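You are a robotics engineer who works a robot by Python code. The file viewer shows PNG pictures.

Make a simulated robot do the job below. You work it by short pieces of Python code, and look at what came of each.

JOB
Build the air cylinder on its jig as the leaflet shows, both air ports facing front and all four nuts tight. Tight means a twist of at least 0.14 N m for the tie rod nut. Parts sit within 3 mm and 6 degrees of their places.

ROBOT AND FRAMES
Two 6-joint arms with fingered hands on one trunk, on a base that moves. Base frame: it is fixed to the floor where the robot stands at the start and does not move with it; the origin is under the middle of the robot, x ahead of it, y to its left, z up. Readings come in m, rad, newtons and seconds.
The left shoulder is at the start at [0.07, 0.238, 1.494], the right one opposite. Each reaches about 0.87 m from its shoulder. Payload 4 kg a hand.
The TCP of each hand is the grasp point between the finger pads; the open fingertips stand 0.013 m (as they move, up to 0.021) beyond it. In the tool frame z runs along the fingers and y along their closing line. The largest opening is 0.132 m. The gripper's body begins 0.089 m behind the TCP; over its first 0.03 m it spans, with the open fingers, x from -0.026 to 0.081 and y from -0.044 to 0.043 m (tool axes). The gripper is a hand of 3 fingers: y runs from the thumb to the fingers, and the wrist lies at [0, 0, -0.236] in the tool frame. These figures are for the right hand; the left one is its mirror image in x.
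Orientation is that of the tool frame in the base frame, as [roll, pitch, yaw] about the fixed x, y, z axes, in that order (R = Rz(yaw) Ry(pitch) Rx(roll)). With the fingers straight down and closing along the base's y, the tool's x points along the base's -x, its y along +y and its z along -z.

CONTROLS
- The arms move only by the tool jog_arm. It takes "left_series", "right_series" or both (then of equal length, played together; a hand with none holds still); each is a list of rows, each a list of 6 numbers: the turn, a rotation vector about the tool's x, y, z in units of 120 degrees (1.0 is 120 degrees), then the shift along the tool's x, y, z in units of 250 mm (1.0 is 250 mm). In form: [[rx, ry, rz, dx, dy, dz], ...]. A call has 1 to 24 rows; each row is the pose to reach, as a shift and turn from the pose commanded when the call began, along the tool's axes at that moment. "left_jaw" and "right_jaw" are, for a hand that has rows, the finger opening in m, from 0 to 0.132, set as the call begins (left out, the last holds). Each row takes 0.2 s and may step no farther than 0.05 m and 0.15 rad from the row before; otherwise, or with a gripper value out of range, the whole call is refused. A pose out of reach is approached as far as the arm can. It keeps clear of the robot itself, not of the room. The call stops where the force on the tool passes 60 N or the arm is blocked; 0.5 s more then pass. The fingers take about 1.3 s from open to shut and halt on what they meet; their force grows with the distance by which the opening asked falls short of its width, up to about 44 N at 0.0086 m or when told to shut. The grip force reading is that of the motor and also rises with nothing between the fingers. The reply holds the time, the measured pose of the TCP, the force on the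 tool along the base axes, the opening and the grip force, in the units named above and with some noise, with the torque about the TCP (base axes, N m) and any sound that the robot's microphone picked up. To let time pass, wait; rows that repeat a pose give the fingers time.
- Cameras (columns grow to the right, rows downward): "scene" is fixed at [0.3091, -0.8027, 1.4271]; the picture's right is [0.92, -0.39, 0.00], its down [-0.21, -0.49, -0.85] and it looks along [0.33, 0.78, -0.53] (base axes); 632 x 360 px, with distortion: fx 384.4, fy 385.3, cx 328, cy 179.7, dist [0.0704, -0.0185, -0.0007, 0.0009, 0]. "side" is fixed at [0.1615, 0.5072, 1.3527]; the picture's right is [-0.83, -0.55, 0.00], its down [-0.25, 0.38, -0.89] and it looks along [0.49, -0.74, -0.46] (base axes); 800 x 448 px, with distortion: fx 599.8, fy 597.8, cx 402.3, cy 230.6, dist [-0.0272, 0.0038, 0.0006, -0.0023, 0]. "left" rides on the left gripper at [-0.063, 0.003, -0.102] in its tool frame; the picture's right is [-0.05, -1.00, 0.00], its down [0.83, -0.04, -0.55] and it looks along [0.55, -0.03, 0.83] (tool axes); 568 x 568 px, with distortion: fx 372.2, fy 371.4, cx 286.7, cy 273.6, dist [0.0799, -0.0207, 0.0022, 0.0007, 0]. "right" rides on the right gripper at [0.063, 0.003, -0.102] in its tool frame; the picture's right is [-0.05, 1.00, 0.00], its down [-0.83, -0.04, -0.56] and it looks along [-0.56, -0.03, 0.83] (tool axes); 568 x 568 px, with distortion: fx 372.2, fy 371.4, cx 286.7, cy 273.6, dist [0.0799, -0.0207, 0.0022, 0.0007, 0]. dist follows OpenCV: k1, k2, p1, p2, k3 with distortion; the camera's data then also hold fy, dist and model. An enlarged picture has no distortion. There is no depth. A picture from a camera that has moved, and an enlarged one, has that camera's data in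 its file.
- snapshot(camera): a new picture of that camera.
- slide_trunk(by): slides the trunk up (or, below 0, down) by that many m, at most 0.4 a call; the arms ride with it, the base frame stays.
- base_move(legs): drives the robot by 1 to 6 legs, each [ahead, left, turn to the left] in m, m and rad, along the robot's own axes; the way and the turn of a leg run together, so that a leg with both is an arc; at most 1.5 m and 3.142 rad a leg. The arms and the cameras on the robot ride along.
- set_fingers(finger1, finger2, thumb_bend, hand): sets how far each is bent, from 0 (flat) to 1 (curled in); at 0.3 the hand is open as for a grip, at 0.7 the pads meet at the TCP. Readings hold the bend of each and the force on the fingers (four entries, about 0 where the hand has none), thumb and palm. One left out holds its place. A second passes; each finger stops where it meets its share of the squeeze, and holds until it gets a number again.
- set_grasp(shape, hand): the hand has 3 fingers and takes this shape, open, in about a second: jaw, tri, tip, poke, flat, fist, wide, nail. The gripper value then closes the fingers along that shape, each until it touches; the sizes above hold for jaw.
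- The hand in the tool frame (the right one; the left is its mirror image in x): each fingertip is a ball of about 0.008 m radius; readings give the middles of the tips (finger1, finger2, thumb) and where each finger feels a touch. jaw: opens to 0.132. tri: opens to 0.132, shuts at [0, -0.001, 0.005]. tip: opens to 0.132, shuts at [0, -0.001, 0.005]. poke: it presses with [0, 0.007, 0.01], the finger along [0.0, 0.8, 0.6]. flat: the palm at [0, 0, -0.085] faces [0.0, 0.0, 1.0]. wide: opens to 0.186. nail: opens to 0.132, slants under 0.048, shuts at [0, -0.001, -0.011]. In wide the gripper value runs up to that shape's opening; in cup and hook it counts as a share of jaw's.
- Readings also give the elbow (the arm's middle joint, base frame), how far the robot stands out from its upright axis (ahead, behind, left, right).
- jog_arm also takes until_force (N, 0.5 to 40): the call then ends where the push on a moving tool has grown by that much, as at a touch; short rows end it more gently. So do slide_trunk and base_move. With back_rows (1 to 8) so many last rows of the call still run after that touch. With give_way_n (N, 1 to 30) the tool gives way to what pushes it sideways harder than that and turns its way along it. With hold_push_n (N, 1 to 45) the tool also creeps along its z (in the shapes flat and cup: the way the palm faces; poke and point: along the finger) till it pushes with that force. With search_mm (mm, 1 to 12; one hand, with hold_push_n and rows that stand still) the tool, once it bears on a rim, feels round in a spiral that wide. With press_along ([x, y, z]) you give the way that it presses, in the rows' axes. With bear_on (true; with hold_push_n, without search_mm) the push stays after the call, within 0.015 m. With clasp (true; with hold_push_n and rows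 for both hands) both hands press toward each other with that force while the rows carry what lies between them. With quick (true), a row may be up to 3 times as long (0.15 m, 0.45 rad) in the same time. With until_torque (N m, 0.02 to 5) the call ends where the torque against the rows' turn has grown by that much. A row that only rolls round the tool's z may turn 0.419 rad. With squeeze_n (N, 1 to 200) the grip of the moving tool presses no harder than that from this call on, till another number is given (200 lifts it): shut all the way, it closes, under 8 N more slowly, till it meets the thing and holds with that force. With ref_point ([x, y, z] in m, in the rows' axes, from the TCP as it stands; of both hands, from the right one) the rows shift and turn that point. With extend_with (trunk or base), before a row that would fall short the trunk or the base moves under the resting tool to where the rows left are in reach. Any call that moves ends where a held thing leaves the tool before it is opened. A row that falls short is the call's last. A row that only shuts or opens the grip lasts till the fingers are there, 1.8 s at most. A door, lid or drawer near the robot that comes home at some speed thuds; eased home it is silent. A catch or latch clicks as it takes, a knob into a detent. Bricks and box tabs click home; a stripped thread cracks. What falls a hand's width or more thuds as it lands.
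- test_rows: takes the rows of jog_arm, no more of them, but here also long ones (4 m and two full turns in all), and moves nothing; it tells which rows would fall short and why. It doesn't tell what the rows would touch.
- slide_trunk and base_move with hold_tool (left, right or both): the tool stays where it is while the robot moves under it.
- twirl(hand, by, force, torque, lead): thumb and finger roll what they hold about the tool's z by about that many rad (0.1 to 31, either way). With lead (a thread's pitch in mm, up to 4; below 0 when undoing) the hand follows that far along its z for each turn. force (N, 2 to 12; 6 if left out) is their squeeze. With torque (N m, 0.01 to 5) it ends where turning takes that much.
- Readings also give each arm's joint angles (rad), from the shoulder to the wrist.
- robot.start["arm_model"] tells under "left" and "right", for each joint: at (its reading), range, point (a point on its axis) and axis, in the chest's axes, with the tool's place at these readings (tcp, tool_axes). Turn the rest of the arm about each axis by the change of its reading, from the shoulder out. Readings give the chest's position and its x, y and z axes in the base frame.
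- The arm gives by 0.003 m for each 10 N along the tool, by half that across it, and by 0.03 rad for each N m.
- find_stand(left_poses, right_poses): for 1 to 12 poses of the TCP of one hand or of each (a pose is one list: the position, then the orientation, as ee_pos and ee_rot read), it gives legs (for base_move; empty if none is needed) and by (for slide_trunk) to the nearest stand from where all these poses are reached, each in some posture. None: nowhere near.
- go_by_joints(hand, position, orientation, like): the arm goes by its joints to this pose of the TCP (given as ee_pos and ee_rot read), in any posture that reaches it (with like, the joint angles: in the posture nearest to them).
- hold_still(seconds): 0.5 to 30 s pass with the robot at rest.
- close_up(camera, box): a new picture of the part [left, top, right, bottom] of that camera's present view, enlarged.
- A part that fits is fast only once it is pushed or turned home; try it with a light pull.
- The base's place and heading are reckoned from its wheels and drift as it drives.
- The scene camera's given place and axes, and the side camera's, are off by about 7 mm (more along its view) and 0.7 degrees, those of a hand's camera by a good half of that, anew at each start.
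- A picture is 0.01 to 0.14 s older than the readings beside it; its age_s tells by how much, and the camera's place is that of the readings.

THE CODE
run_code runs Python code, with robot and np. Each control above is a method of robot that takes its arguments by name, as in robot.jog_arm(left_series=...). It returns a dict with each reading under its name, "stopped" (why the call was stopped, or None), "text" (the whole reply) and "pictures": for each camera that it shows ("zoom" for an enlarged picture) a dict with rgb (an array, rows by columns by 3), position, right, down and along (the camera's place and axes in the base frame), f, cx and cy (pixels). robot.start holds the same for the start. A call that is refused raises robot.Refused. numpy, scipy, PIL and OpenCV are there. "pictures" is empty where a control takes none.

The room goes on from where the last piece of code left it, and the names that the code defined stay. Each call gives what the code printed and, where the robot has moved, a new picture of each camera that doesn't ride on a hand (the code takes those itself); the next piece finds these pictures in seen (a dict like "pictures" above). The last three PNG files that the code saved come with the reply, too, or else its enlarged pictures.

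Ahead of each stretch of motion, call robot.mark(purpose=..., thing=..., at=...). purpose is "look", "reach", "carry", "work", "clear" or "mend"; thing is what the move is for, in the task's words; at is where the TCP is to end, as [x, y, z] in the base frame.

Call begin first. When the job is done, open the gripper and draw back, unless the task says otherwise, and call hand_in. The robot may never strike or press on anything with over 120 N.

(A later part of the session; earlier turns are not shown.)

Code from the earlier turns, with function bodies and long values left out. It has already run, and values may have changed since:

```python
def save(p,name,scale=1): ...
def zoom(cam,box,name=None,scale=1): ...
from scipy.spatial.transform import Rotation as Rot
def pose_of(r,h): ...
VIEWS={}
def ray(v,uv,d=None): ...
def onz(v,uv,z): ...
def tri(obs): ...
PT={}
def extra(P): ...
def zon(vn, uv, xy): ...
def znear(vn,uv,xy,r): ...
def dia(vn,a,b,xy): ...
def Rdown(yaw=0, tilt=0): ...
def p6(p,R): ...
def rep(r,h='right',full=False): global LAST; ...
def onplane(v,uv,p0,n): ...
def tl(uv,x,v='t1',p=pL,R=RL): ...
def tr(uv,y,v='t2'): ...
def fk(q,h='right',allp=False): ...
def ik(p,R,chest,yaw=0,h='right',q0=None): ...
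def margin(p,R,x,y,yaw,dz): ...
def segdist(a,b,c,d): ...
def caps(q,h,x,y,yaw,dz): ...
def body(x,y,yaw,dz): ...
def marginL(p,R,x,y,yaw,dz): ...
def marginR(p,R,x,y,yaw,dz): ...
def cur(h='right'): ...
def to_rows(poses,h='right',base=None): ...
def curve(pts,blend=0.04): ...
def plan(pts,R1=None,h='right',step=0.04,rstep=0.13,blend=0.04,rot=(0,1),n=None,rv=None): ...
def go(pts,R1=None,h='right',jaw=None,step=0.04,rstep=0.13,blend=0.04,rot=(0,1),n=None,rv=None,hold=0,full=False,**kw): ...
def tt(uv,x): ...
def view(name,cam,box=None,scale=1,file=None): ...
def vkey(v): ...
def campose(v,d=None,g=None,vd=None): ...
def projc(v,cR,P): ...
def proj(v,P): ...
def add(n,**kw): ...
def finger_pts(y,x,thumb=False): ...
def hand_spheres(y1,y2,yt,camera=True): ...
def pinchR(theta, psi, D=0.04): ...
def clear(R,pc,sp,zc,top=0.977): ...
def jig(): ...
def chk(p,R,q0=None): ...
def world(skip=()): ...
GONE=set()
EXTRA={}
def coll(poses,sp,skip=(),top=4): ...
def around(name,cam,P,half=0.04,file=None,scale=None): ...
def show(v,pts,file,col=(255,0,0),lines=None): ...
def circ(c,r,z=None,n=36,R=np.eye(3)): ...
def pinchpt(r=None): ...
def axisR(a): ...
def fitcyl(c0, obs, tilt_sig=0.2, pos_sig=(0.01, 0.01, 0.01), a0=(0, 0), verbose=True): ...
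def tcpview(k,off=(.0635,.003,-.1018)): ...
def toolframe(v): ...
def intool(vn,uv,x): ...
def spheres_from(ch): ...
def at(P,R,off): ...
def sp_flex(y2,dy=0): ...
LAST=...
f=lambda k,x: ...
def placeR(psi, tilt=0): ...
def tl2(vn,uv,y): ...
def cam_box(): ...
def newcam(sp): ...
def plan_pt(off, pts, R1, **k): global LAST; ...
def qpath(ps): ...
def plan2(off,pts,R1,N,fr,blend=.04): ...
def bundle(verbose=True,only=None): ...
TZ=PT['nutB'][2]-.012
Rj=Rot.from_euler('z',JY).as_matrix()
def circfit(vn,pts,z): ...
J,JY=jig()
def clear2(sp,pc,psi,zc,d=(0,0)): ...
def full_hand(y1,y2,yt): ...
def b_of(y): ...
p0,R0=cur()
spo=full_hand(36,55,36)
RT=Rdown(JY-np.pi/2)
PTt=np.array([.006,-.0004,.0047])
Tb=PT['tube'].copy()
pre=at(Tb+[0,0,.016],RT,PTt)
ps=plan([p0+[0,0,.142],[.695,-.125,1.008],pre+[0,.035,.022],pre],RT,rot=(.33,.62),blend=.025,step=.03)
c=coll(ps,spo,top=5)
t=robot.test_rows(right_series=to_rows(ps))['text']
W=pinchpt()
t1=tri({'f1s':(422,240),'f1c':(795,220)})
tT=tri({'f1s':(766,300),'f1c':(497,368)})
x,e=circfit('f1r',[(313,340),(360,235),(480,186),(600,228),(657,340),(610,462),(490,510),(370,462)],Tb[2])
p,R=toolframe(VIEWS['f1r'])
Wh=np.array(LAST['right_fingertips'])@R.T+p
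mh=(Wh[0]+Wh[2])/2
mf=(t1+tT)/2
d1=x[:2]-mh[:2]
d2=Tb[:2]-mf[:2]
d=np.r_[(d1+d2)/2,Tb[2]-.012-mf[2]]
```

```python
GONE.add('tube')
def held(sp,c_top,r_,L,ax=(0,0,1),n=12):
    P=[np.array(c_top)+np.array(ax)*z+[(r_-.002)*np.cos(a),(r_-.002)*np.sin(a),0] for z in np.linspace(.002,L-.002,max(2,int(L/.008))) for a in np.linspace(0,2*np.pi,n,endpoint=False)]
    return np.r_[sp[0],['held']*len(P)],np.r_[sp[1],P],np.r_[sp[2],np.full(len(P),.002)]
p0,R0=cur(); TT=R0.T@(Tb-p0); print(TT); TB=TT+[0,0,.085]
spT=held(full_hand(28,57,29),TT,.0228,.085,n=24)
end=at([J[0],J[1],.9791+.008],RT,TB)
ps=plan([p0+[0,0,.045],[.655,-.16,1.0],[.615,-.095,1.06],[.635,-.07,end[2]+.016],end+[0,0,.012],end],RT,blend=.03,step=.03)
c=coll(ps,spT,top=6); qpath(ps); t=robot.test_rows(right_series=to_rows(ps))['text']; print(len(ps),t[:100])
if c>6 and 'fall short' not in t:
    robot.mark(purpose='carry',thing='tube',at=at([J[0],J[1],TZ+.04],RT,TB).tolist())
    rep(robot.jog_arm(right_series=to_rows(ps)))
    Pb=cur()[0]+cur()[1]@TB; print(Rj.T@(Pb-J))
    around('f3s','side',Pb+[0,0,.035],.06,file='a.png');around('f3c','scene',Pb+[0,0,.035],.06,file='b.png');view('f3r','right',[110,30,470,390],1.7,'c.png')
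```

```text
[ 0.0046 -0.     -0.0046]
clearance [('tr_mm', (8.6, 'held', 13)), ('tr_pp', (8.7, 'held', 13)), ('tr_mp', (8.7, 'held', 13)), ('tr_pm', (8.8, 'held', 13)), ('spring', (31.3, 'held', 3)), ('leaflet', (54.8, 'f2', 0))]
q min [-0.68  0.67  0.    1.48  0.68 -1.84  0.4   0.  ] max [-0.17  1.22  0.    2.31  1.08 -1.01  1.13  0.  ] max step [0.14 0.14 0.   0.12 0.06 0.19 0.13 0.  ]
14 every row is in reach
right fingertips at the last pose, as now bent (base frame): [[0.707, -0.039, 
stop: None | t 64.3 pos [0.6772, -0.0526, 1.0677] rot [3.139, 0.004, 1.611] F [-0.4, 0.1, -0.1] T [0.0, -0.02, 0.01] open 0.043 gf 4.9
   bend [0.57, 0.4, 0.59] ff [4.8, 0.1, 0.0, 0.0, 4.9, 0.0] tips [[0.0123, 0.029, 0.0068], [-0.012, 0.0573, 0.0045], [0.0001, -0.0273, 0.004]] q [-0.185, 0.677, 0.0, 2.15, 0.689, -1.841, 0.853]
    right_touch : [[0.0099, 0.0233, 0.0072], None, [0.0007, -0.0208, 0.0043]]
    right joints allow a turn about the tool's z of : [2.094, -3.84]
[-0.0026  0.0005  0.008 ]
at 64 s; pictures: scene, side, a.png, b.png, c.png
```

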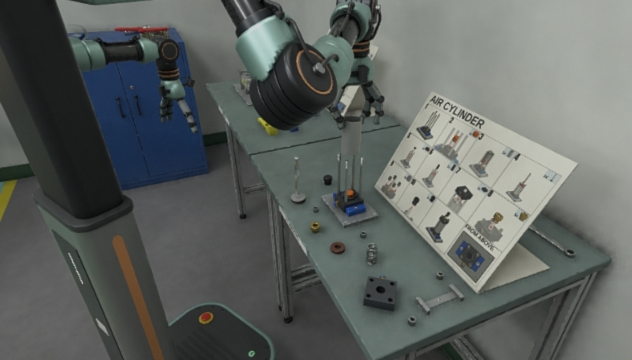

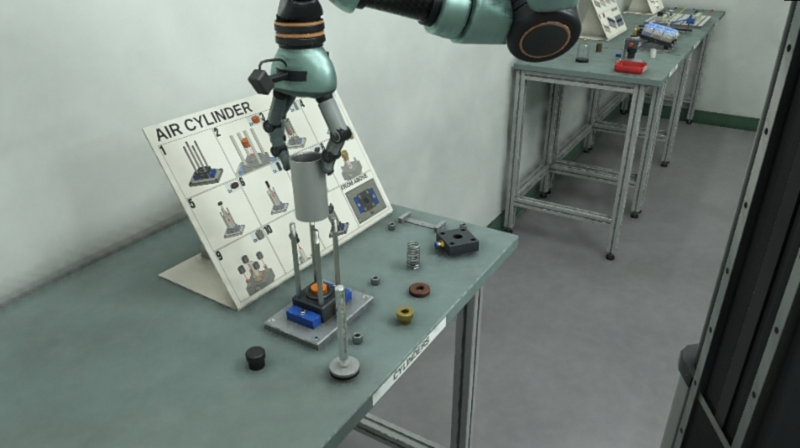

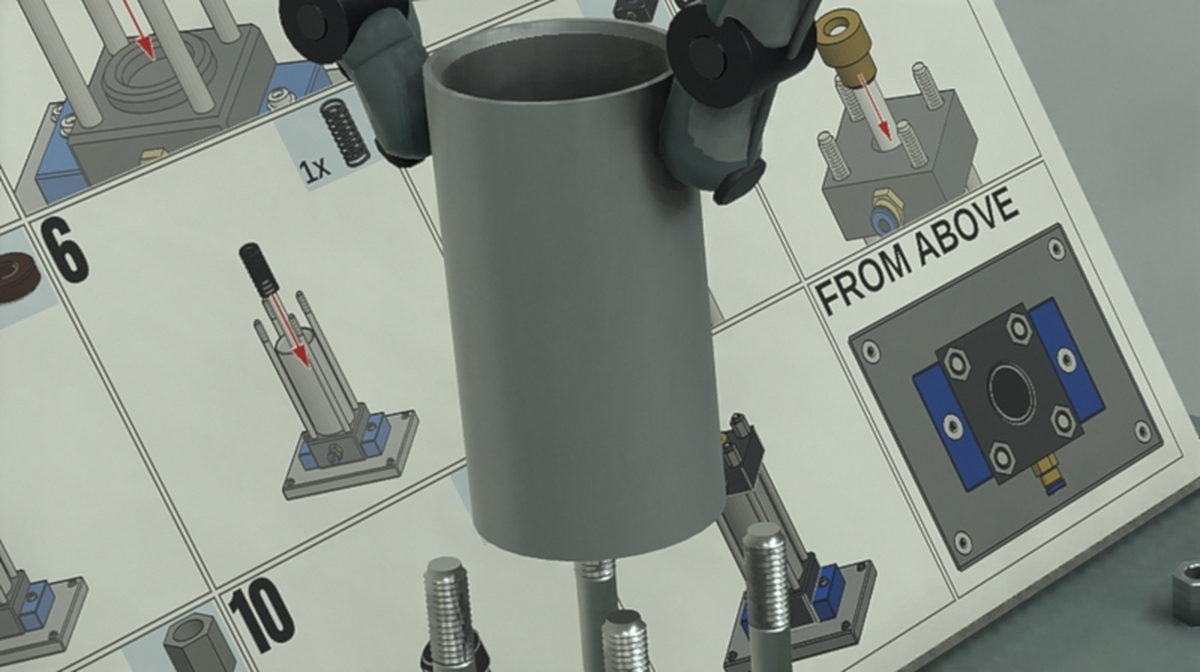

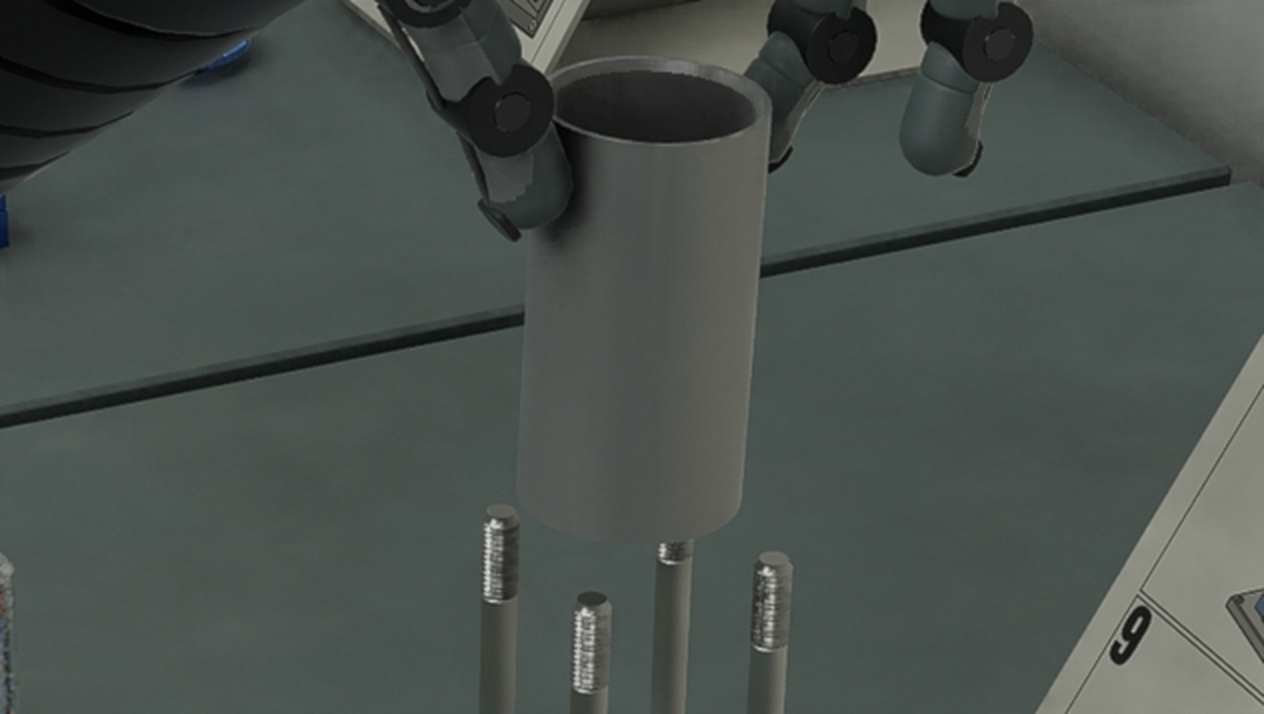

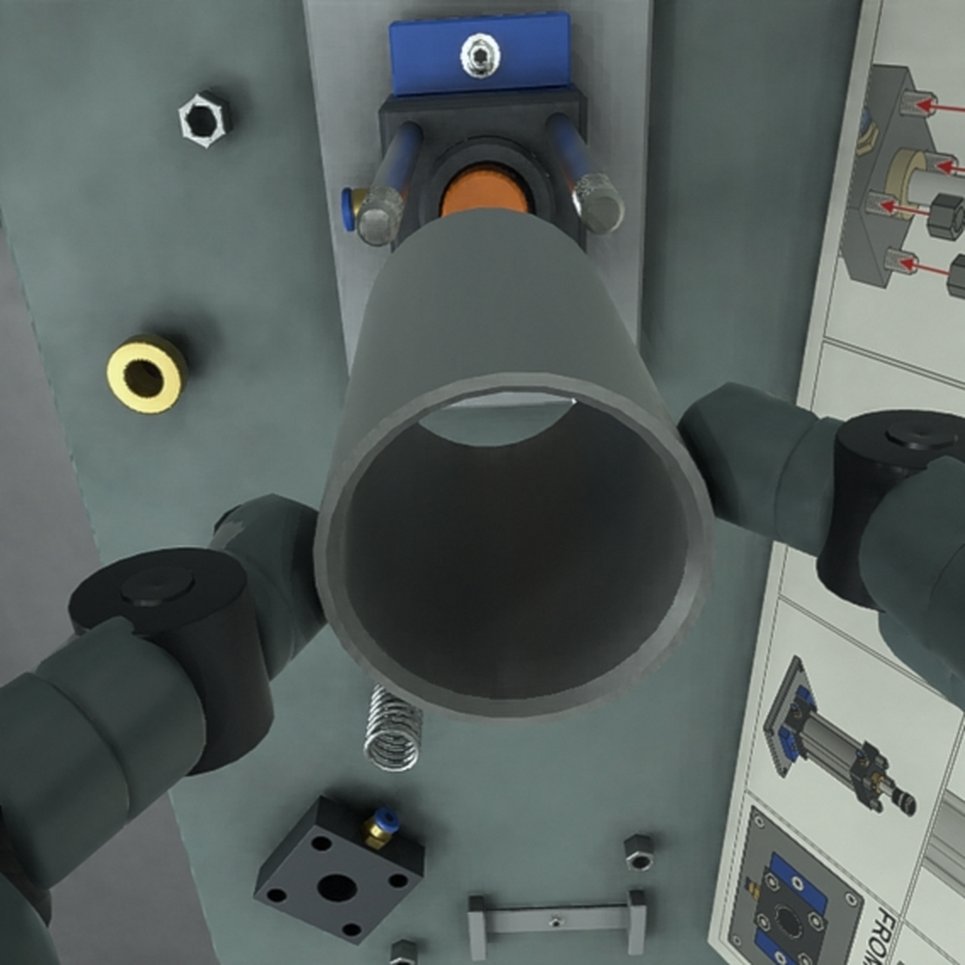

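```python
ob=[('f3s',('s',.02275),[(434,180),(452,340),(471,500),(703,230),(713,360),(724,490)]),('f3s',('c',0,.02275),[(520,551),(600,560),(680,545)]),('f3s',('c',.085,.02275),[(440,43),(550,18),(470,98),(560,102)]),
('f3c',('s',.02275),[(526,260),(521,380),(517,480),(766,200),(755,340),(743,480)]),('f3c',('c',0,.02275),[(560,530),(630,542),(700,534)]),('f3c',('c',.085,.02275),[(650,55),(660,144)])]
cb,Rbm=fitcyl(Pb,ob); print('bottom',Rj.T@(cb-J)*1000,'top',Rj.T@(cb+Rbm[:,2]*.085-J)*1000)
save(VIEWS['sA'],'a.png',0.2)
```

```text
centre [ 0.6787 -0.0469  0.9887] axis [0.0265 0.0006 0.9996] sd mm [0.0951 0.1142 0.0696] sd rad [0.0023 0.0027]
    f3s ('s', 0.02275) [-0.04  0.02 -0.09  0.18 -0.05 -0.12]
    f3s ('c', 0, 0.02275) [ 0.15 -0.54 -1.07]
    f3s ('c', 0.085, 0.02275) [-0.33  0.23  0.1  -0.03]
    f3c ('s', 0.02275) [0.34 0.18 0.02 0.5  0.46 0.21]
    f3c ('c', 0, 0.02275) [-0.18  0.17  0.08]
    f3c ('c', 0.085, 0.02275) [-0.09  0.21]
bottom [-0.9816  1.914   9.5298] top [ 1.2676  1.8734 94.5   ]
at 64 s; pictures: a.png
```

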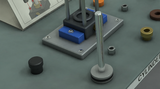

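```python
def align(cb,axis,target,zs,fr=None):
    # poses that stand the held axis upright, bring its point cb over target, then go down to the heights zs
    p0,R0=cur(); off=R0.T@(cb-p0); rv=np.cross(axis,[0,0,1.]); R1=Rot.from_rotvec(rv).as_matrix()@R0
    return [(np.array([target[0],target[1],z])-R1@off,R1) for z in zs],off
ps,TBo=align(cb,Rbm[:,2],J,[cb[2]-.003]+list(np.linspace(cb[2]-.012,TZ+.04-.004,12)))
r=rep(robot.jog_arm(right_series=to_rows(ps),until_force=4.0))
Pb=cur()[0]+cur()[1]@TBo; print(Rj.T@(Pb-[J[0],J[1],TZ+.04]))
around('f4s','side',Pb+[0,0,.035],.06,file='a.png');around('f4c','scene',Pb+[0,0,.035],.06,file='b.png');view('f4r','right',[110,30,470,390],1.7,'c.png')
```

```text
stop: stopped in row 13 (right hand): the force on the tool changed by as much as was asked; the commanded pose now lies on the row's line, as far along as the tool got | t 70.4 pos [0.6785, -0.0541, 0.9376] rot [3.114, 0.007, 1.611] F [-0.5, 0.1, -1.5] T [-0.01, 0.03, 0.04] open 0.043 gf 4.9
   bend [0.57, 0.4, 0.59] ff [4.7, 0.0, 0.0, 0.0, 4.8, 0.0] tips [[0.0123, 0.029, 0.0068], [-0.012, 0.0573, 0.0045], [0.0001, -0.0273, 0.004]] q [-0.243, 0.41, 0.0, 1.838, 0.375, -1.553, 0.597]
    right_touch : [[0.01, 0.0237, 0.0065], None, [0.0011, -0.0205, 0.0038]]
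    right joints allow a turn about the tool's z of : [2.269, -3.491]
    stopped in row 13 (right hand) : the force on the tool changed by as much as was asked; the commanded pose now lies on the row's line, as far along as the tool got
[ 0.0022  0.0001 -0.0005]
at 70 s; pictures: scene, side, a.png, b.png, c.png
```

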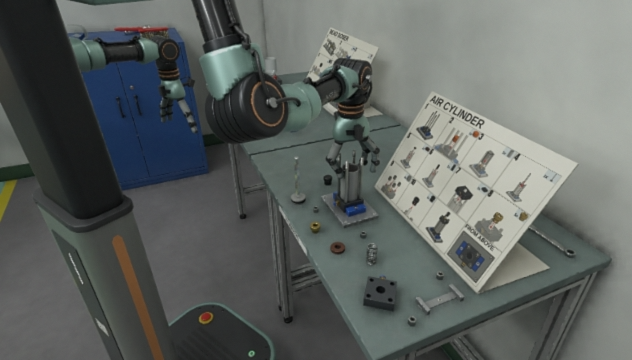

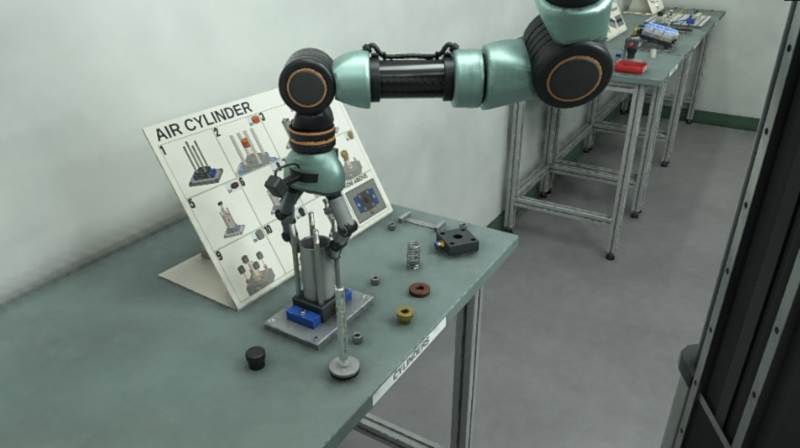

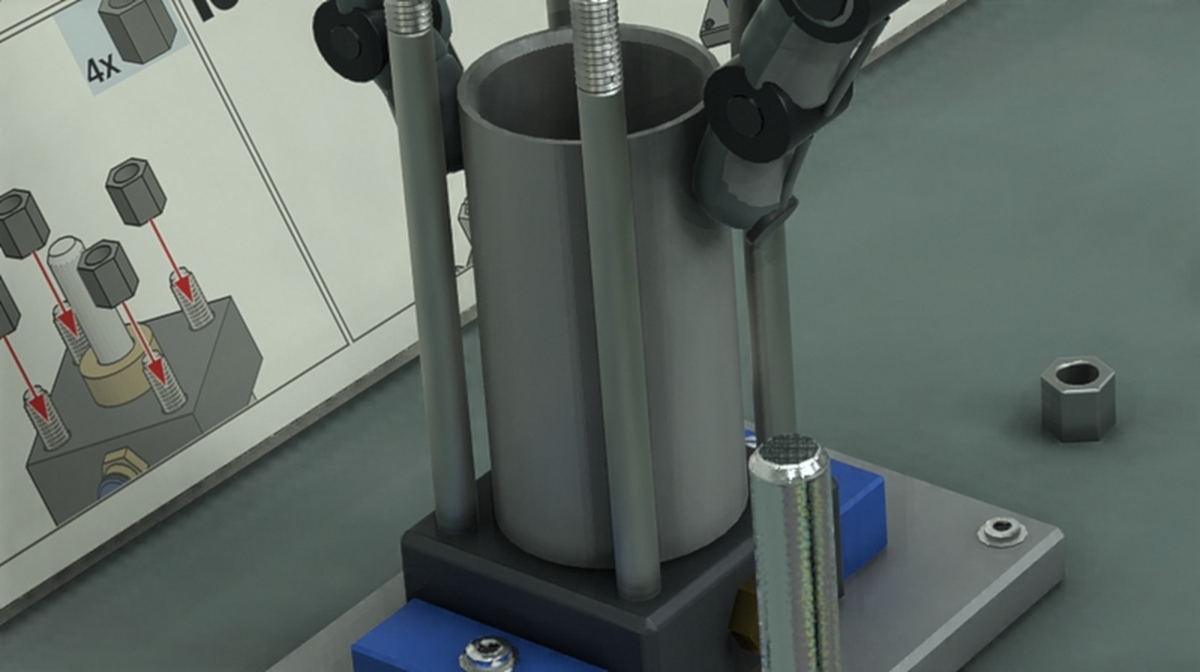

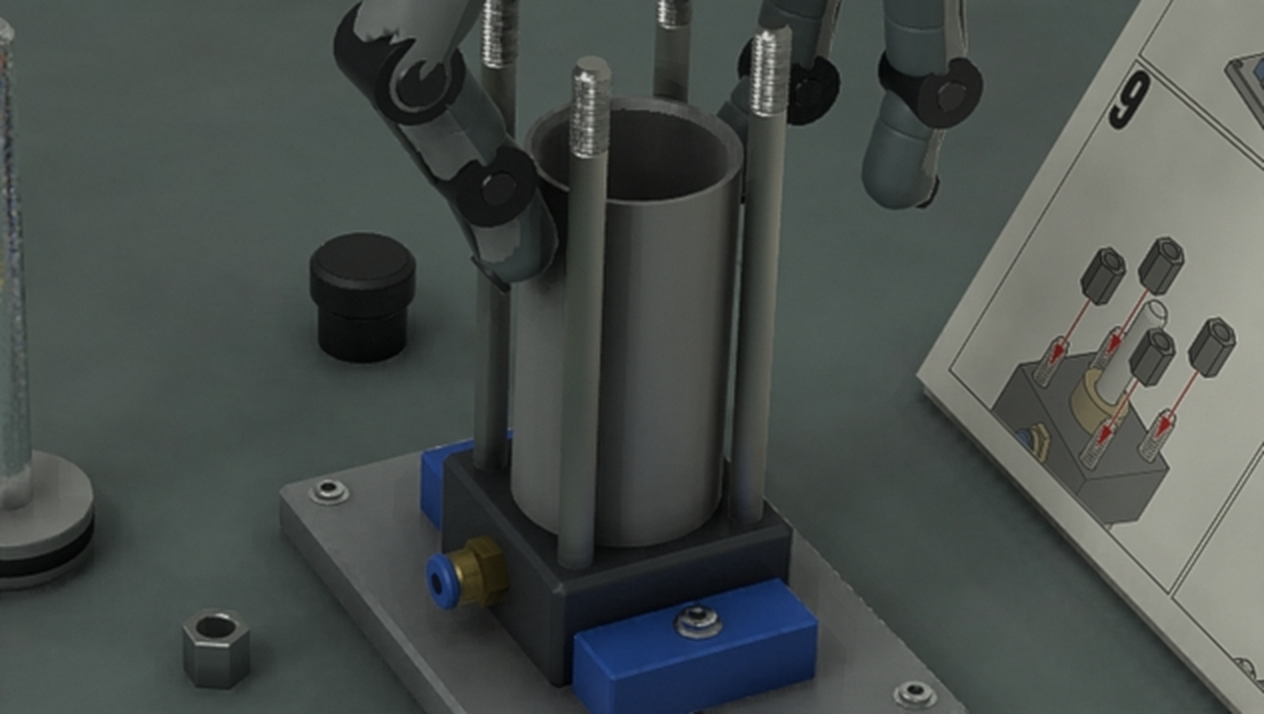

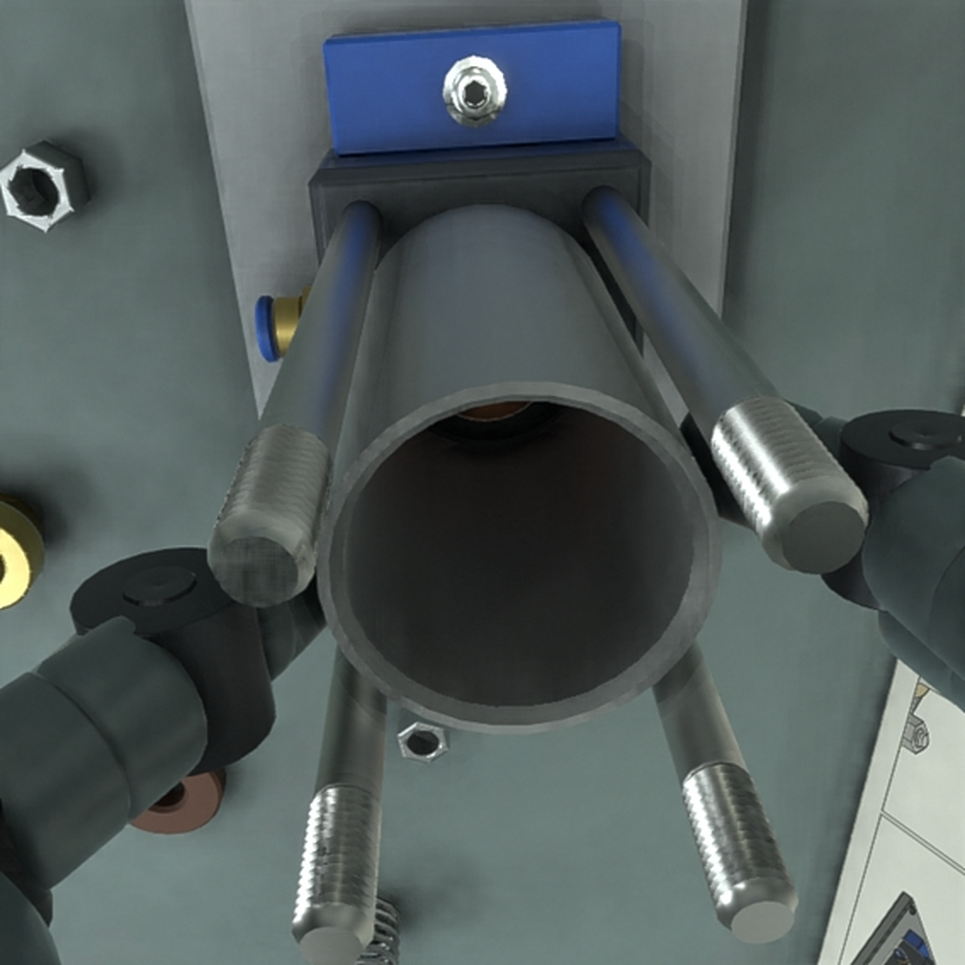

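```python
ob=[('f4s',('s',.02275),[(468,200),(481,350),(493,490),(737,280),(742,380),(747,470)]),('f4s',('c',0,.02275),[(520,548),(600,569),(700,549)]),('f4s',('c',.085,.02275),[(475,61),(540,33),(680,32),(500,129),(560,142),(660,131)]),
('f4c',('s',.02275),[(516,320),(513,400),(511,480),(737,220),(730,340),(722,470)]),('f4c',('c',0,.02275),[(530,521),(620,546),(690,532)]),('f4c',('c',.085,.02275),[(640,97),(640,203),(715,186)])]
cb,Rbm=fitcyl(Pb,ob,verbose=False); print('bottom',Rj.T@(cb-[J[0],J[1],TZ+.04])*1000,'top',Rj.T@(cb+Rbm[:,2]*.085-[J[0],J[1],TZ+.125])*1000)
save(VIEWS['sA'],'a.png',0.2)
```

```text
bottom [-0.605  -0.1927  0.2892] top [-0.1661 -1.2333  0.2817]
at 70 s; pictures: a.png
```

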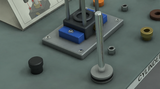

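```python
EXTRA['tubeJ']=(J[:2],.023,TZ+.125)
Pr=PT['rodtop'].copy(); P3=np.array([0,.0037,.0047]); p0,R0=cur()
pre=at(Pr+[0,0,.016],RT,P3)
ps=[(p0,R0)]+plan([p0+[0,0,.072],[pre[0]+.02,pre[1]-.015,1.008],pre],RT,blend=.02,step=.03,rot=(.2,.8))
c=coll(ps,full_hand(39.5,39.5,39.5),skip=['tubeJ']); qpath(ps); t=robot.test_rows(right_series=to_rows(ps))['text']; print(len(ps),t[:60])
if c>3 and 'fall short' not in t:
    robot.mark(purpose='reach',thing='piston rod',at=at(Pr-[0,0,.012],RT,P3).tolist())
    rep(robot.jog_arm(right_series=to_rows(ps),right_jaw=.062))
    print(LAST['right_shape'],pinchpt()-Pr)
    around('g1s','side',Pr,.02,file='a.png');around('g1c','scene',Pr,.02,file='b.png');view('g1r','right',[110,70,470,430],1.7,'c.png')
```

```text
clearance [('tr_pm', (5.5, 'f2', 3)), ('tr_pp', (9.9, 'f1', 3)), ('tr_mm', (13.2, 'th', 2)), ('tr_mp', (17.2, 'f2', 6))]
q min [-0.38 -0.14  0.    1.82 -0.13 -1.86  0.42  0.  ] max [-0.23  0.5   0.    2.17  0.47 -1.55  0.7   0.  ] max step [0.03 0.13 0.   0.07 0.13 0.07 0.08 0.  ]
11 every row is in reach
right fingertips at the last pose, as 
stop: None | t 73.7 pos [0.5614, 0.0356, 0.9765] rot [3.142, -0.004, 1.604] F [-0.3, -0.4, 0.2] T [0.01, 0.0, 0.03] open 0.0625 gf 0.1
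   bend [0.51, 0.51, 0.51] ff [0.0, 0.1, 0.0, 0.0, 0.2, 0.0] tips [[0.0124, 0.0391, 0.0055], [-0.012, 0.0402, 0.005], [0.0, -0.04, 0.0029]] q [-0.387, -0.138, 0.0, 2.131, -0.124, -1.737, 0.424]
    right joints allow a turn about the tool's z of : [2.443, -3.316]
tip [[ 0.033   0.0143  0.017 ]
 [ 0.0349 -0.01    0.0174]
 [-0.0456 -0.0007  0.0196]]
at 74 s; pictures: scene, side, a.png, b.png, c.png
```

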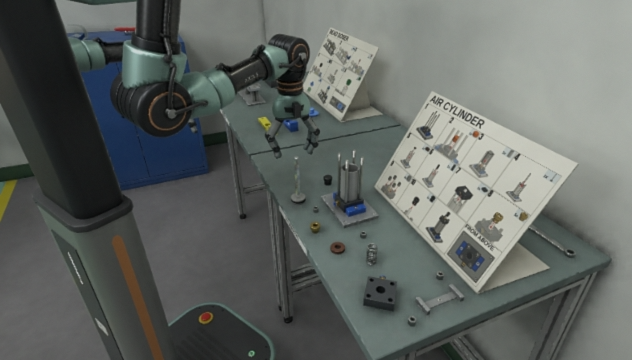

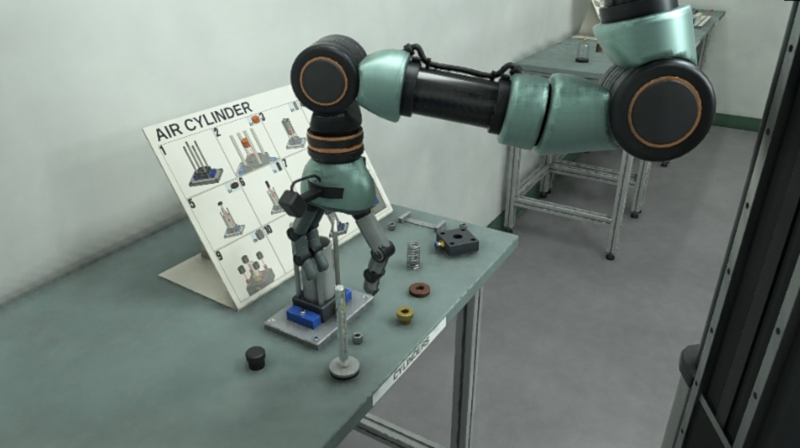

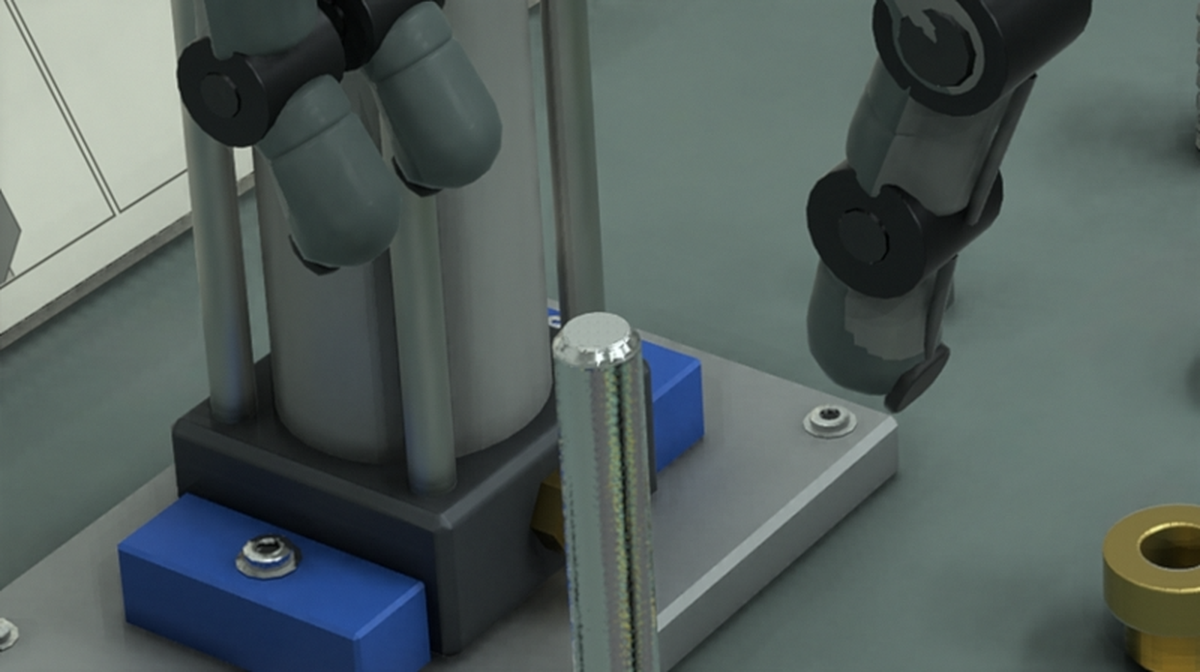

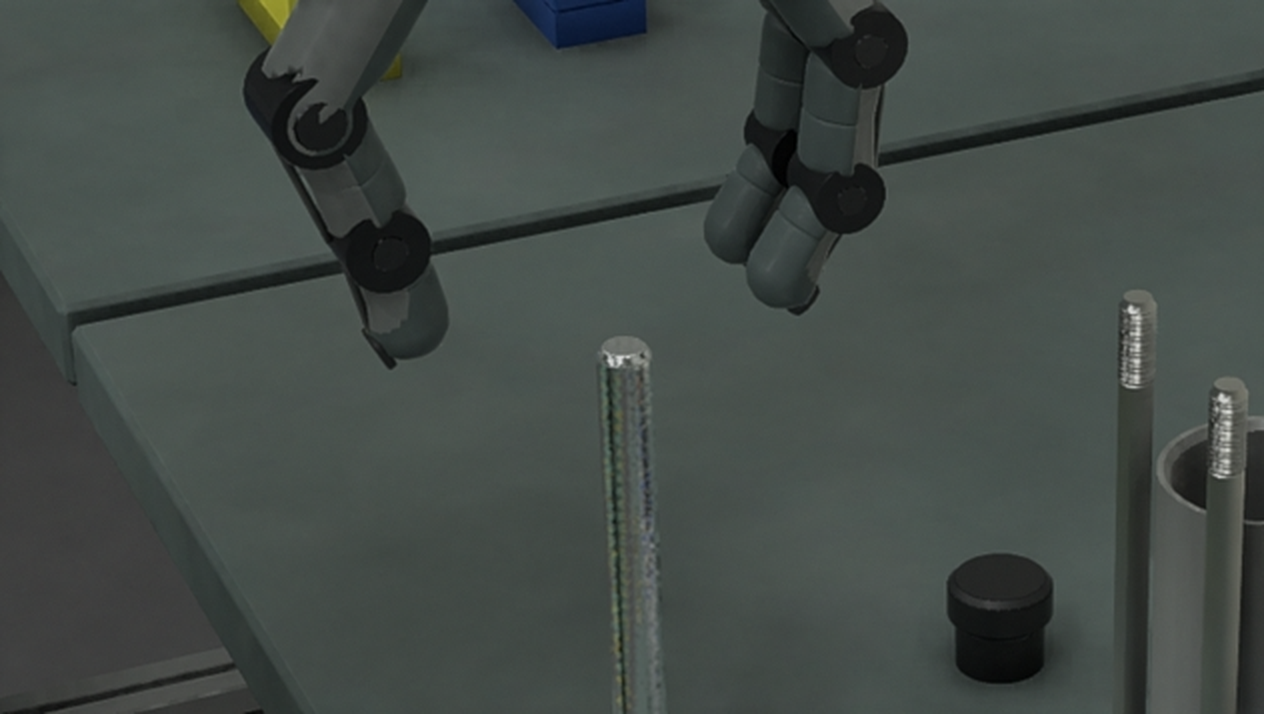

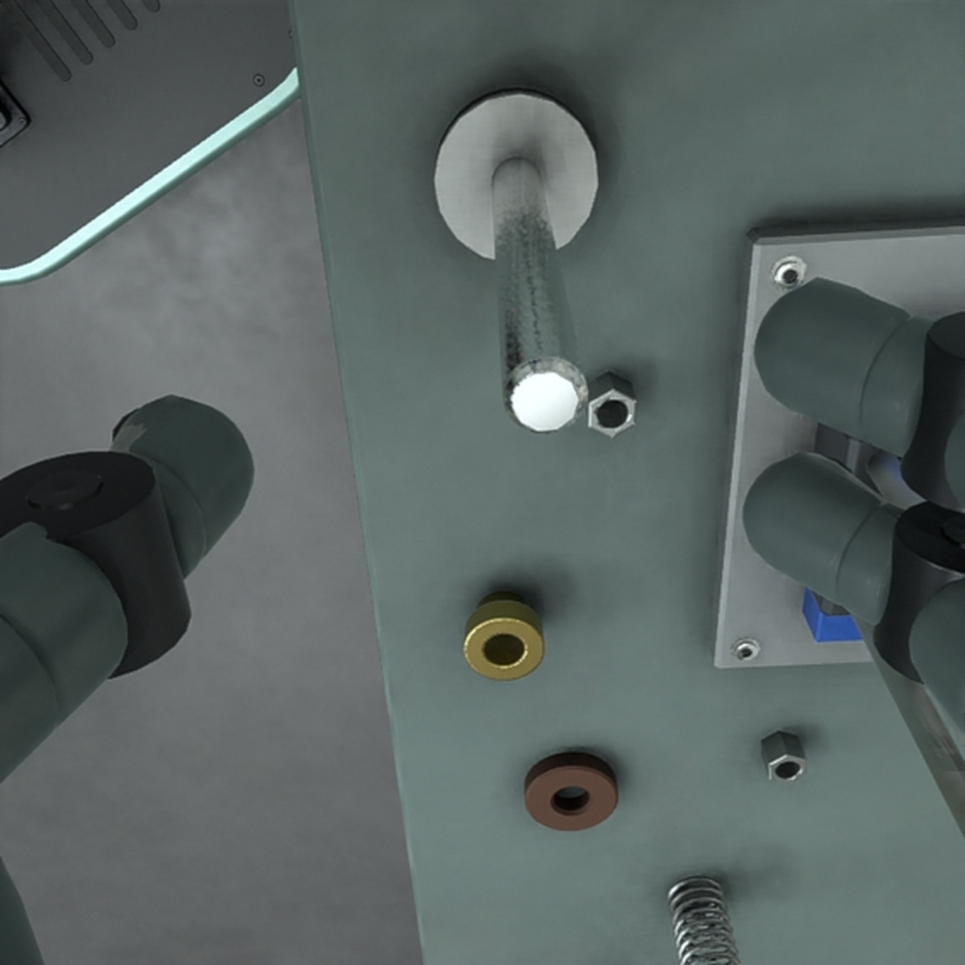

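```python
print(cur(), pinchpt())
```

```text
(array([0.5614, 0.0356, 0.9765]), array([[-0.0332,  0.9994, -0.0005],
       [ 0.9994,  0.0332,  0.004 ],
       [ 0.004 , -0.0004, -1.    ]])) [[0.6001 0.0493 0.971 ]
 [0.602  0.025  0.9714]
 [0.5214 0.0343 0.9736]]
at 74 s; pictures: none, as the robot has not moved
```

```python
print({k:(v if k!='pictures' and k!='text' else None) for k,v in LAST.items()})
view('t_s','side',None,1.5,'a.png'); view('t_c','scene',None,2,'b.png'); view('t_r','right',None,1.5,'c.png')
print({k:np.round(v,4) for k,v in PT.items()})
```

```text
{'stopped': None, 'text': None, 'clock': 73.7, 'left_ee_pos': [0.3166, 0.4986, 0.8997], 'left_ee_rot': [3.139, -0.001, -2.608], 'left_force': [-0.1, -0.5, -0.4], 'left_ft_torque': [0.0, -0.04, 0.0], 'left_opening': 0.1321, 'left_grasp_force': 0.1, 'left_shape': 'jaw', 'left_bend': [0.3, 0.3, 0.3], 'left_finger forces': [0.0, 0.1, 0.0, 0.0, 0.0, 0.0], 'left_fingertips': [[-0.012, 0.074, 0.0052], [0.0118, 0.0739, 0.0054], [-0.0001, -0.0751, 0.0041]], 'left_joint angles': [-0.307, 0.271, 0.0, 1.808, 0.258, -1.494, 1.634], 'left_elbow': [0.0399, 0.3505, 1.1894], 'right_ee_pos': [0.5614, 0.0356, 0.9765], 'right_ee_rot': [3.142, -0.004, 1.604], 'right_force': [-0.3, -0.4, 0.2], 'right_ft_torque': [0.01, 0.0, 0.03], 'right_opening': 0.0625, 'right_grasp_force': 0.1, 'right_shape': 'tip', 'right_bend': [0.51, 0.51, 0.51], 'right_finger forces': [0.0, 0.1, 0.0, 0.0, 0.2, 0.0], 'right_fingertips': [[0.0124, 0.0391, 0.0055], [-0.012, 0.0402, 0.005], [0.0, -0.04, 0.0029]], 'right_joint angles': [-0.387, -0.138, 0.0, 2.131, -0.124, -1.737, 0.424], 'right_elbow': [0.2796, -0.1104, 1.1889], "right joints allow a turn about the tool's z of": [2.443, -3.316], 'trunk travel left (down, up)': [-0.94, 0.0], 'robot x, y,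 heading': [0.2032, 0.0697, 0.532], 'stands out': [0.405, 0.261, 0.395, 0.299], 'chest position': [0.2014, 0.0705, 1.4937], 'chest axes': [[0.8622, 0.5066, -0.0008], [-0.5066, 0.8622, -0.0004], [0.0005, 0.0007, 1.0]], 'pictures': None}
{'scr_mp': array([0.636 , 0.0108, 0.8327]), 'scr_mm': array([ 0.6411, -0.1114,  0.8327]), 'scr_pm': array([ 0.7233, -0.1084,  0.8327]), 'blue_p': array([ 0.6781, -0.0105,  0.8501]), 'blue_m': array([ 0.6814, -0.0869,  0.8497]), 'nutA': array([ 0.5937, -0.0278,  0.8308]), 'nutB': array([ 0.663 , -0.1665,  0.8309]), 'nutC': array([ 0.7518, -0.344 ,  0.8308]), 'nutD': array([ 0.6352, -0.418 ,  0.8308]), 'bush': array([ 0.5638, -0.104 ,  0.839 ]), 'rodtop': array([0.5671, 0.035 , 0.954 ]), 'knob': array([0.6759, 0.0863, 0.8413]), 'ring': array([ 0.5881, -0.1844,  0.8281]), 'bump': array([ 0.7259, -0.1538,  0.8305]), 'cap_c': array([ 0.6087, -0.3456,  0.8437]), 'cap_1': array([ 0.6041, -0.3168,  0.8438]), 'cap_2': array([ 0.6374, -0.3411,  0.8438]), 'cap_3': array([ 0.6132, -0.3744,  0.8438]), 'cap_4': array([ 0.5799, -0.3501,  0.8438]), 'hold': array([ 0.7138, -0.3943,  0.8237]), 'tube': array([ 0.7146, -0.2587,  0.9038]), 'spring': array([ 0.6411, -0.2484,  0.8616]), 'tr_pp': array([ 0.6995, -0.0274,  0.9792]), 'tr_mp': array([ 0.6583, -0.0289,  0.9792]), 'tr_mm': array([ 0.6601, -0.0701,  0.9793]), 'tr_pm': array([ 0.7012, -0.0686,  0.9792]), 'dip1': array([ 0.7069, -0.1511,  1.0156]), 'dipT': array([ 0.7077, -0.2315,  1.0206]), 'pip1': array([ 0.7068, -0.142 ,  1.0488]), 'pipT': array([ 0.705 , -0.2484,  1.0494]), 'tip1': array([ 0.7134, -0.1665,  0.9996]), 'tip2': array([ 0.7368, -0.1691,  0.9991]), 'tipT': array([ 0.7179, -0.2244,  1.0007]), 'bump_edge': array([ 0.739 , -0.1644,  0.8318]), 'scr_pp': array([0.7182, 0.0143, 0.8329])}
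at 74 s; pictures: a.png, b.png, c.png
```

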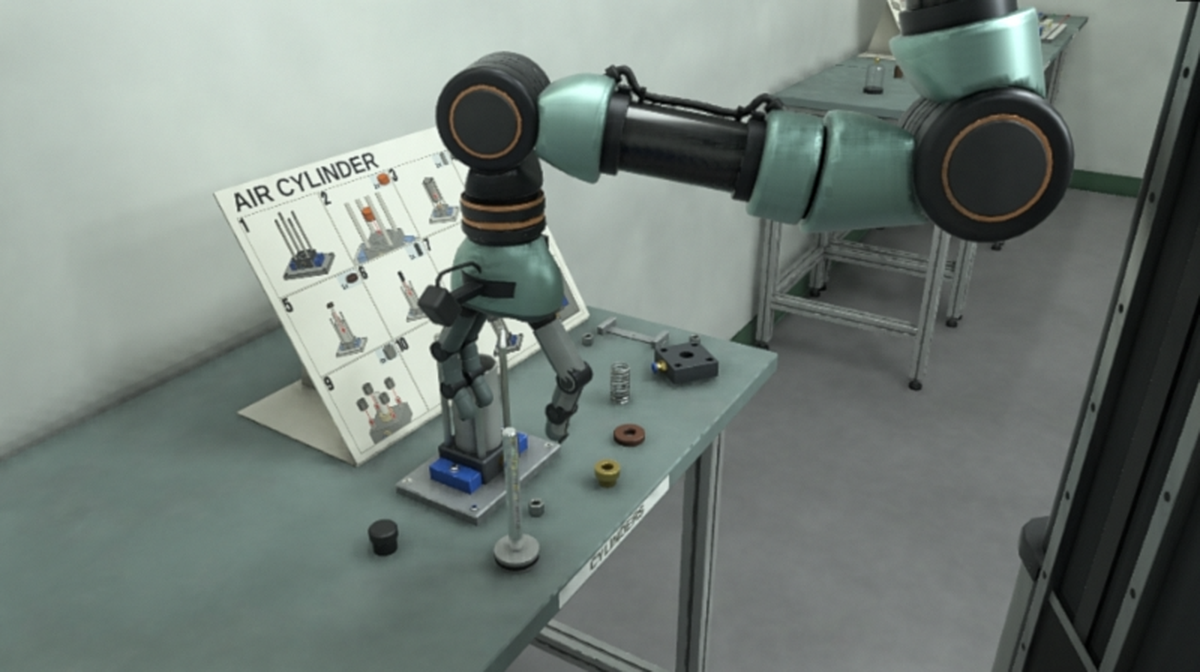

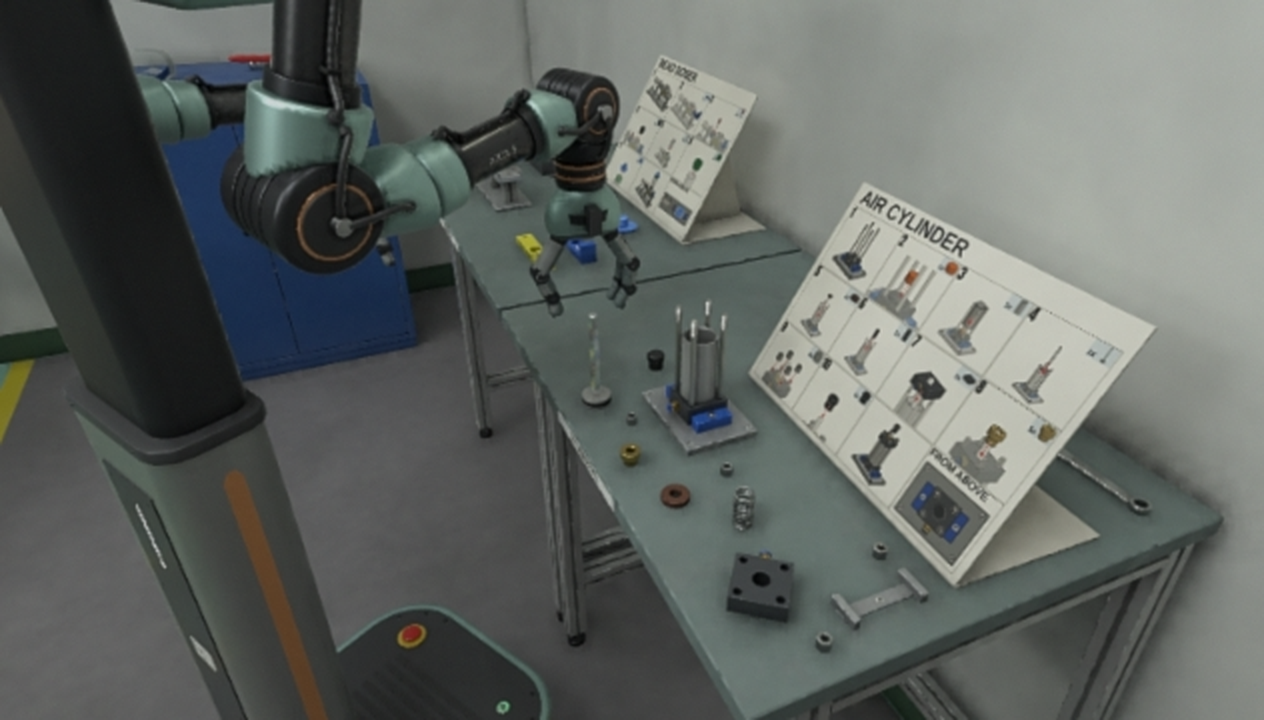

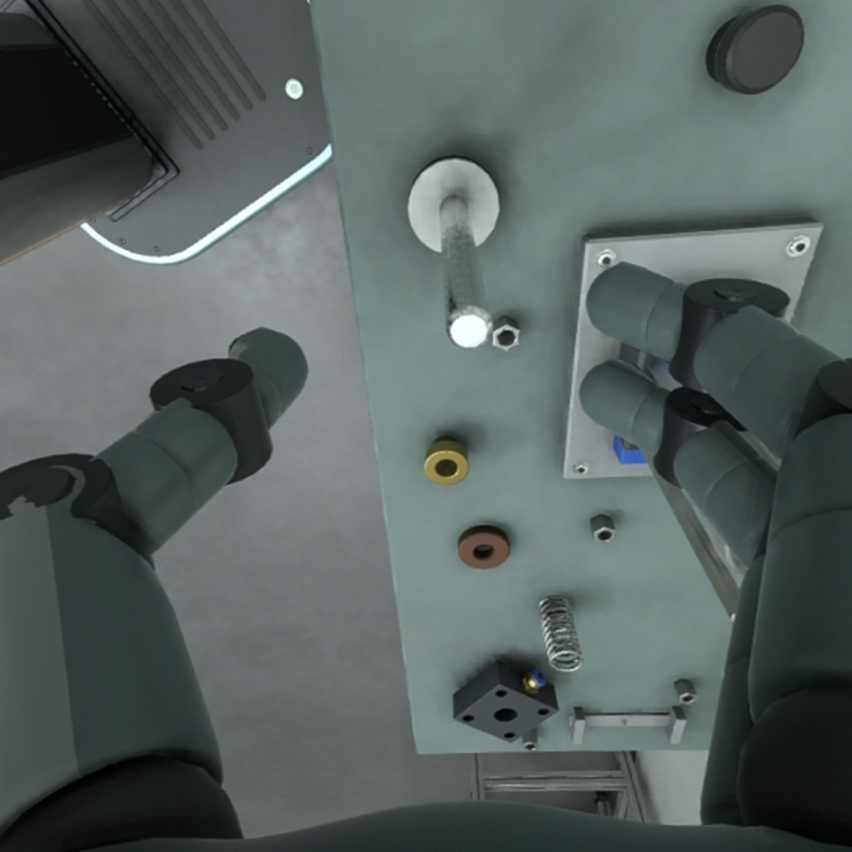

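```python
v=VIEWS['g1r']; p,R=toolframe(v); 
print('toolframe',p,cur()[0])
P=onz(v,(545,402),0.954); print('rod top by hand cam',P,'in tool',R.T@(P-p))
print(tri({'g1s':(597,329),'g1c':(625,346)}), tri({'g1s':(343,210),'g1c':(736,232)}), tri({'g1s':(445,133),'g1c':(781,275)}), tri({'g1s':(870,333),'g1c':(411,320)}))
print(pinchpt())
print([ (j['range']) for j in robot.start['arm_model']['right']['joints']] if 'joints' in robot.start['arm_model']['right'] else robot.start['arm_model']['right'])
for xy in [(0.565,0.035),(0.59,0.035),(0.61,0.03),(0.63,0.03),(0.65,0.025),(0.67,0.02),(0.68,0.0),(0.68,-0.02),(0.68,-0.049),(0.64,-0.02),(0.62,-0.049)]:
    zz=None
    for z in np.arange(0.96,1.25,0.01):
        q,e,el=chk(np.array([*xy,z]),RT)
        if e<0.001: zz=(round(z,3),q)
        else: break
    print(xy,zz)
```

```text
toolframe [0.5621 0.0367 0.9757] [0.5614 0.0356 0.9765]
rod top by hand cam [0.5678 0.0362 0.954 ] in tool [-0.0008  0.0057  0.0216]
[0.5672 0.035  0.9543] [0.5982 0.0491 0.9694] [0.6    0.0259 0.9696] [0.5208 0.0349 0.9699]
[[0.6001 0.0493 0.971 ]
 [0.602  0.025  0.9714]
 [0.5214 0.0343 0.9736]]
{'at': [-0.15149, 0.08901, 0.0, 1.97536, 0.09076, -1.82108, -1.53467], 'range': [[-1.15192, 2.96706], [-0.40143, 2.56563], [0.0, 0.0], [0.03491, 2.51327], [-2.86234, 2.86234], [-2.00713, 2.00713], [-3.00197, 3.00197]], 'point': [[0.0664, -0.1674, 0.0007], [0.0664, -0.2372, 0.0007], [0.0522, -0.2458, -0.094], [0.0486, -0.2658, -0.3195], [0.1538, -0.2647, -0.323], [0.3613, -0.2572, -0.2691], [0.3615, -0.2572, -0.3241]], 'axis': [[0.0, -1.0, 0.0003], [-0.9889, 0.0, 0.1486], [0.0, 0.0, 0.0], [0.0132, -0.996, 0.0883], [0.9673, 0.0351, 0.2512], [0.0361, -0.9993, 0.0006], [0.0037, -0.0005, -1.0]], 'slides': [False, False, False, False, False, False, False], 'tcp': [0.3622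, -0.2573, -0.5054], 'tool_axes': [[-1.0, 0.0001, -0.0037], [0.0001, 1.0, -0.0005], [0.0037, -0.0005, -1.0]]}
(0.565, 0.035) (np.float64(1.05), array([-0.32, -0.17,  0.  ,  2.32, -0.18, -1.99,  0.36]))
(0.59, 0.035) (np.float64(1.04), array([-0.25, -0.06,  0.  ,  2.24, -0.07, -1.98,  0.45]))
(0.61, 0.03) (np.float64(1.04), array([-0.2 ,  0.03,  0.  ,  2.19,  0.03, -1.99,  0.51]))
(0.63, 0.03) (np.float64(1.04), array([-0.15,  0.09,  0.  ,  2.14,  0.09, -1.99,  0.54]))
(0.65, 0.025) (np.float64(1.04), array([-0.11,  0.16,  0.  ,  2.09,  0.17, -1.98,  0.58]))
(0.67, 0.02) (np.float64(1.05), array([-0.05,  0.22,  0.  ,  2.07,  0.25, -2.  ,  0.61]))
(0.68, 0.0) (np.float64(1.06), array([-0.05,  0.35,  0.  ,  2.08,  0.39, -1.99,  0.68]))
(0.68, -0.02) (np.float64(1.08), array([-0.08,  0.49,  0.  ,  2.14,  0.54, -1.99,  0.77]))
(0.68, -0.049) (np.float64(1.23), array([ 0.12,  1.05,  0.  ,  2.33,  1.26, -2.01,  1.21]))
(0.64, -0.02) (np.float64(1.08), array([-0.18,  0.46,  0.  ,  2.26,  0.5 , -2.01,  0.81]))
(0.62, -0.049) (np.float64(1.2), array([-0.13,  1.23,  0.  ,  2.51,  1.26, -1.76,  1.38]))
at 74 s; pictures: none, as the robot has not moved
```

```python
p,R=cur(); tgt=np.array([p[0]+0.0023,p[1]-0.001,0.954-0.013+0.0047])
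robot.mark(purpose='reach',thing='piston rod',at=[float(a) for a in tgt])
r=go([tgt],RT,jaw=0.02,n=5)
print(pinchpt()-PT['rodtop'])
around('g2r','right',PT['rodtop'],0.035,'c.png'); around('g2s','side',PT['rodtop'],0.04,'a.png'); around('g2c','scene',PT['rodtop'],0.04,'b.png')
```

```text
stop: None | t 75.8 pos [0.5644, 0.0353, 0.9445] rot [-3.142, -0.005, 1.612] F [0.4, -0.5, 1.3] T [0.0, 0.02, -0.01] open 0.0204 gf 0.1
   bend [0.64, 0.64, 0.64] ff [0.0, 0.0, 0.0, 0.1, 0.0, 0.0] tips [[0.0113, 0.0176, 0.0045], [-0.0116, 0.0181, 0.0045], [0.0005, -0.0188, 0.0043]] q [-0.38, -0.105, 0.0, 2.028, -0.094, -1.644, 0.443]
    right joints allow a turn about the tool's z of : [2.443, -3.316]
[[ 0.0145  0.0124 -0.014 ]
 [ 0.0159 -0.0105 -0.0141]
 [-0.0215  0.0001 -0.0138]]
at 76 s; pictures: scene, side, c.png, a.png, b.png
```

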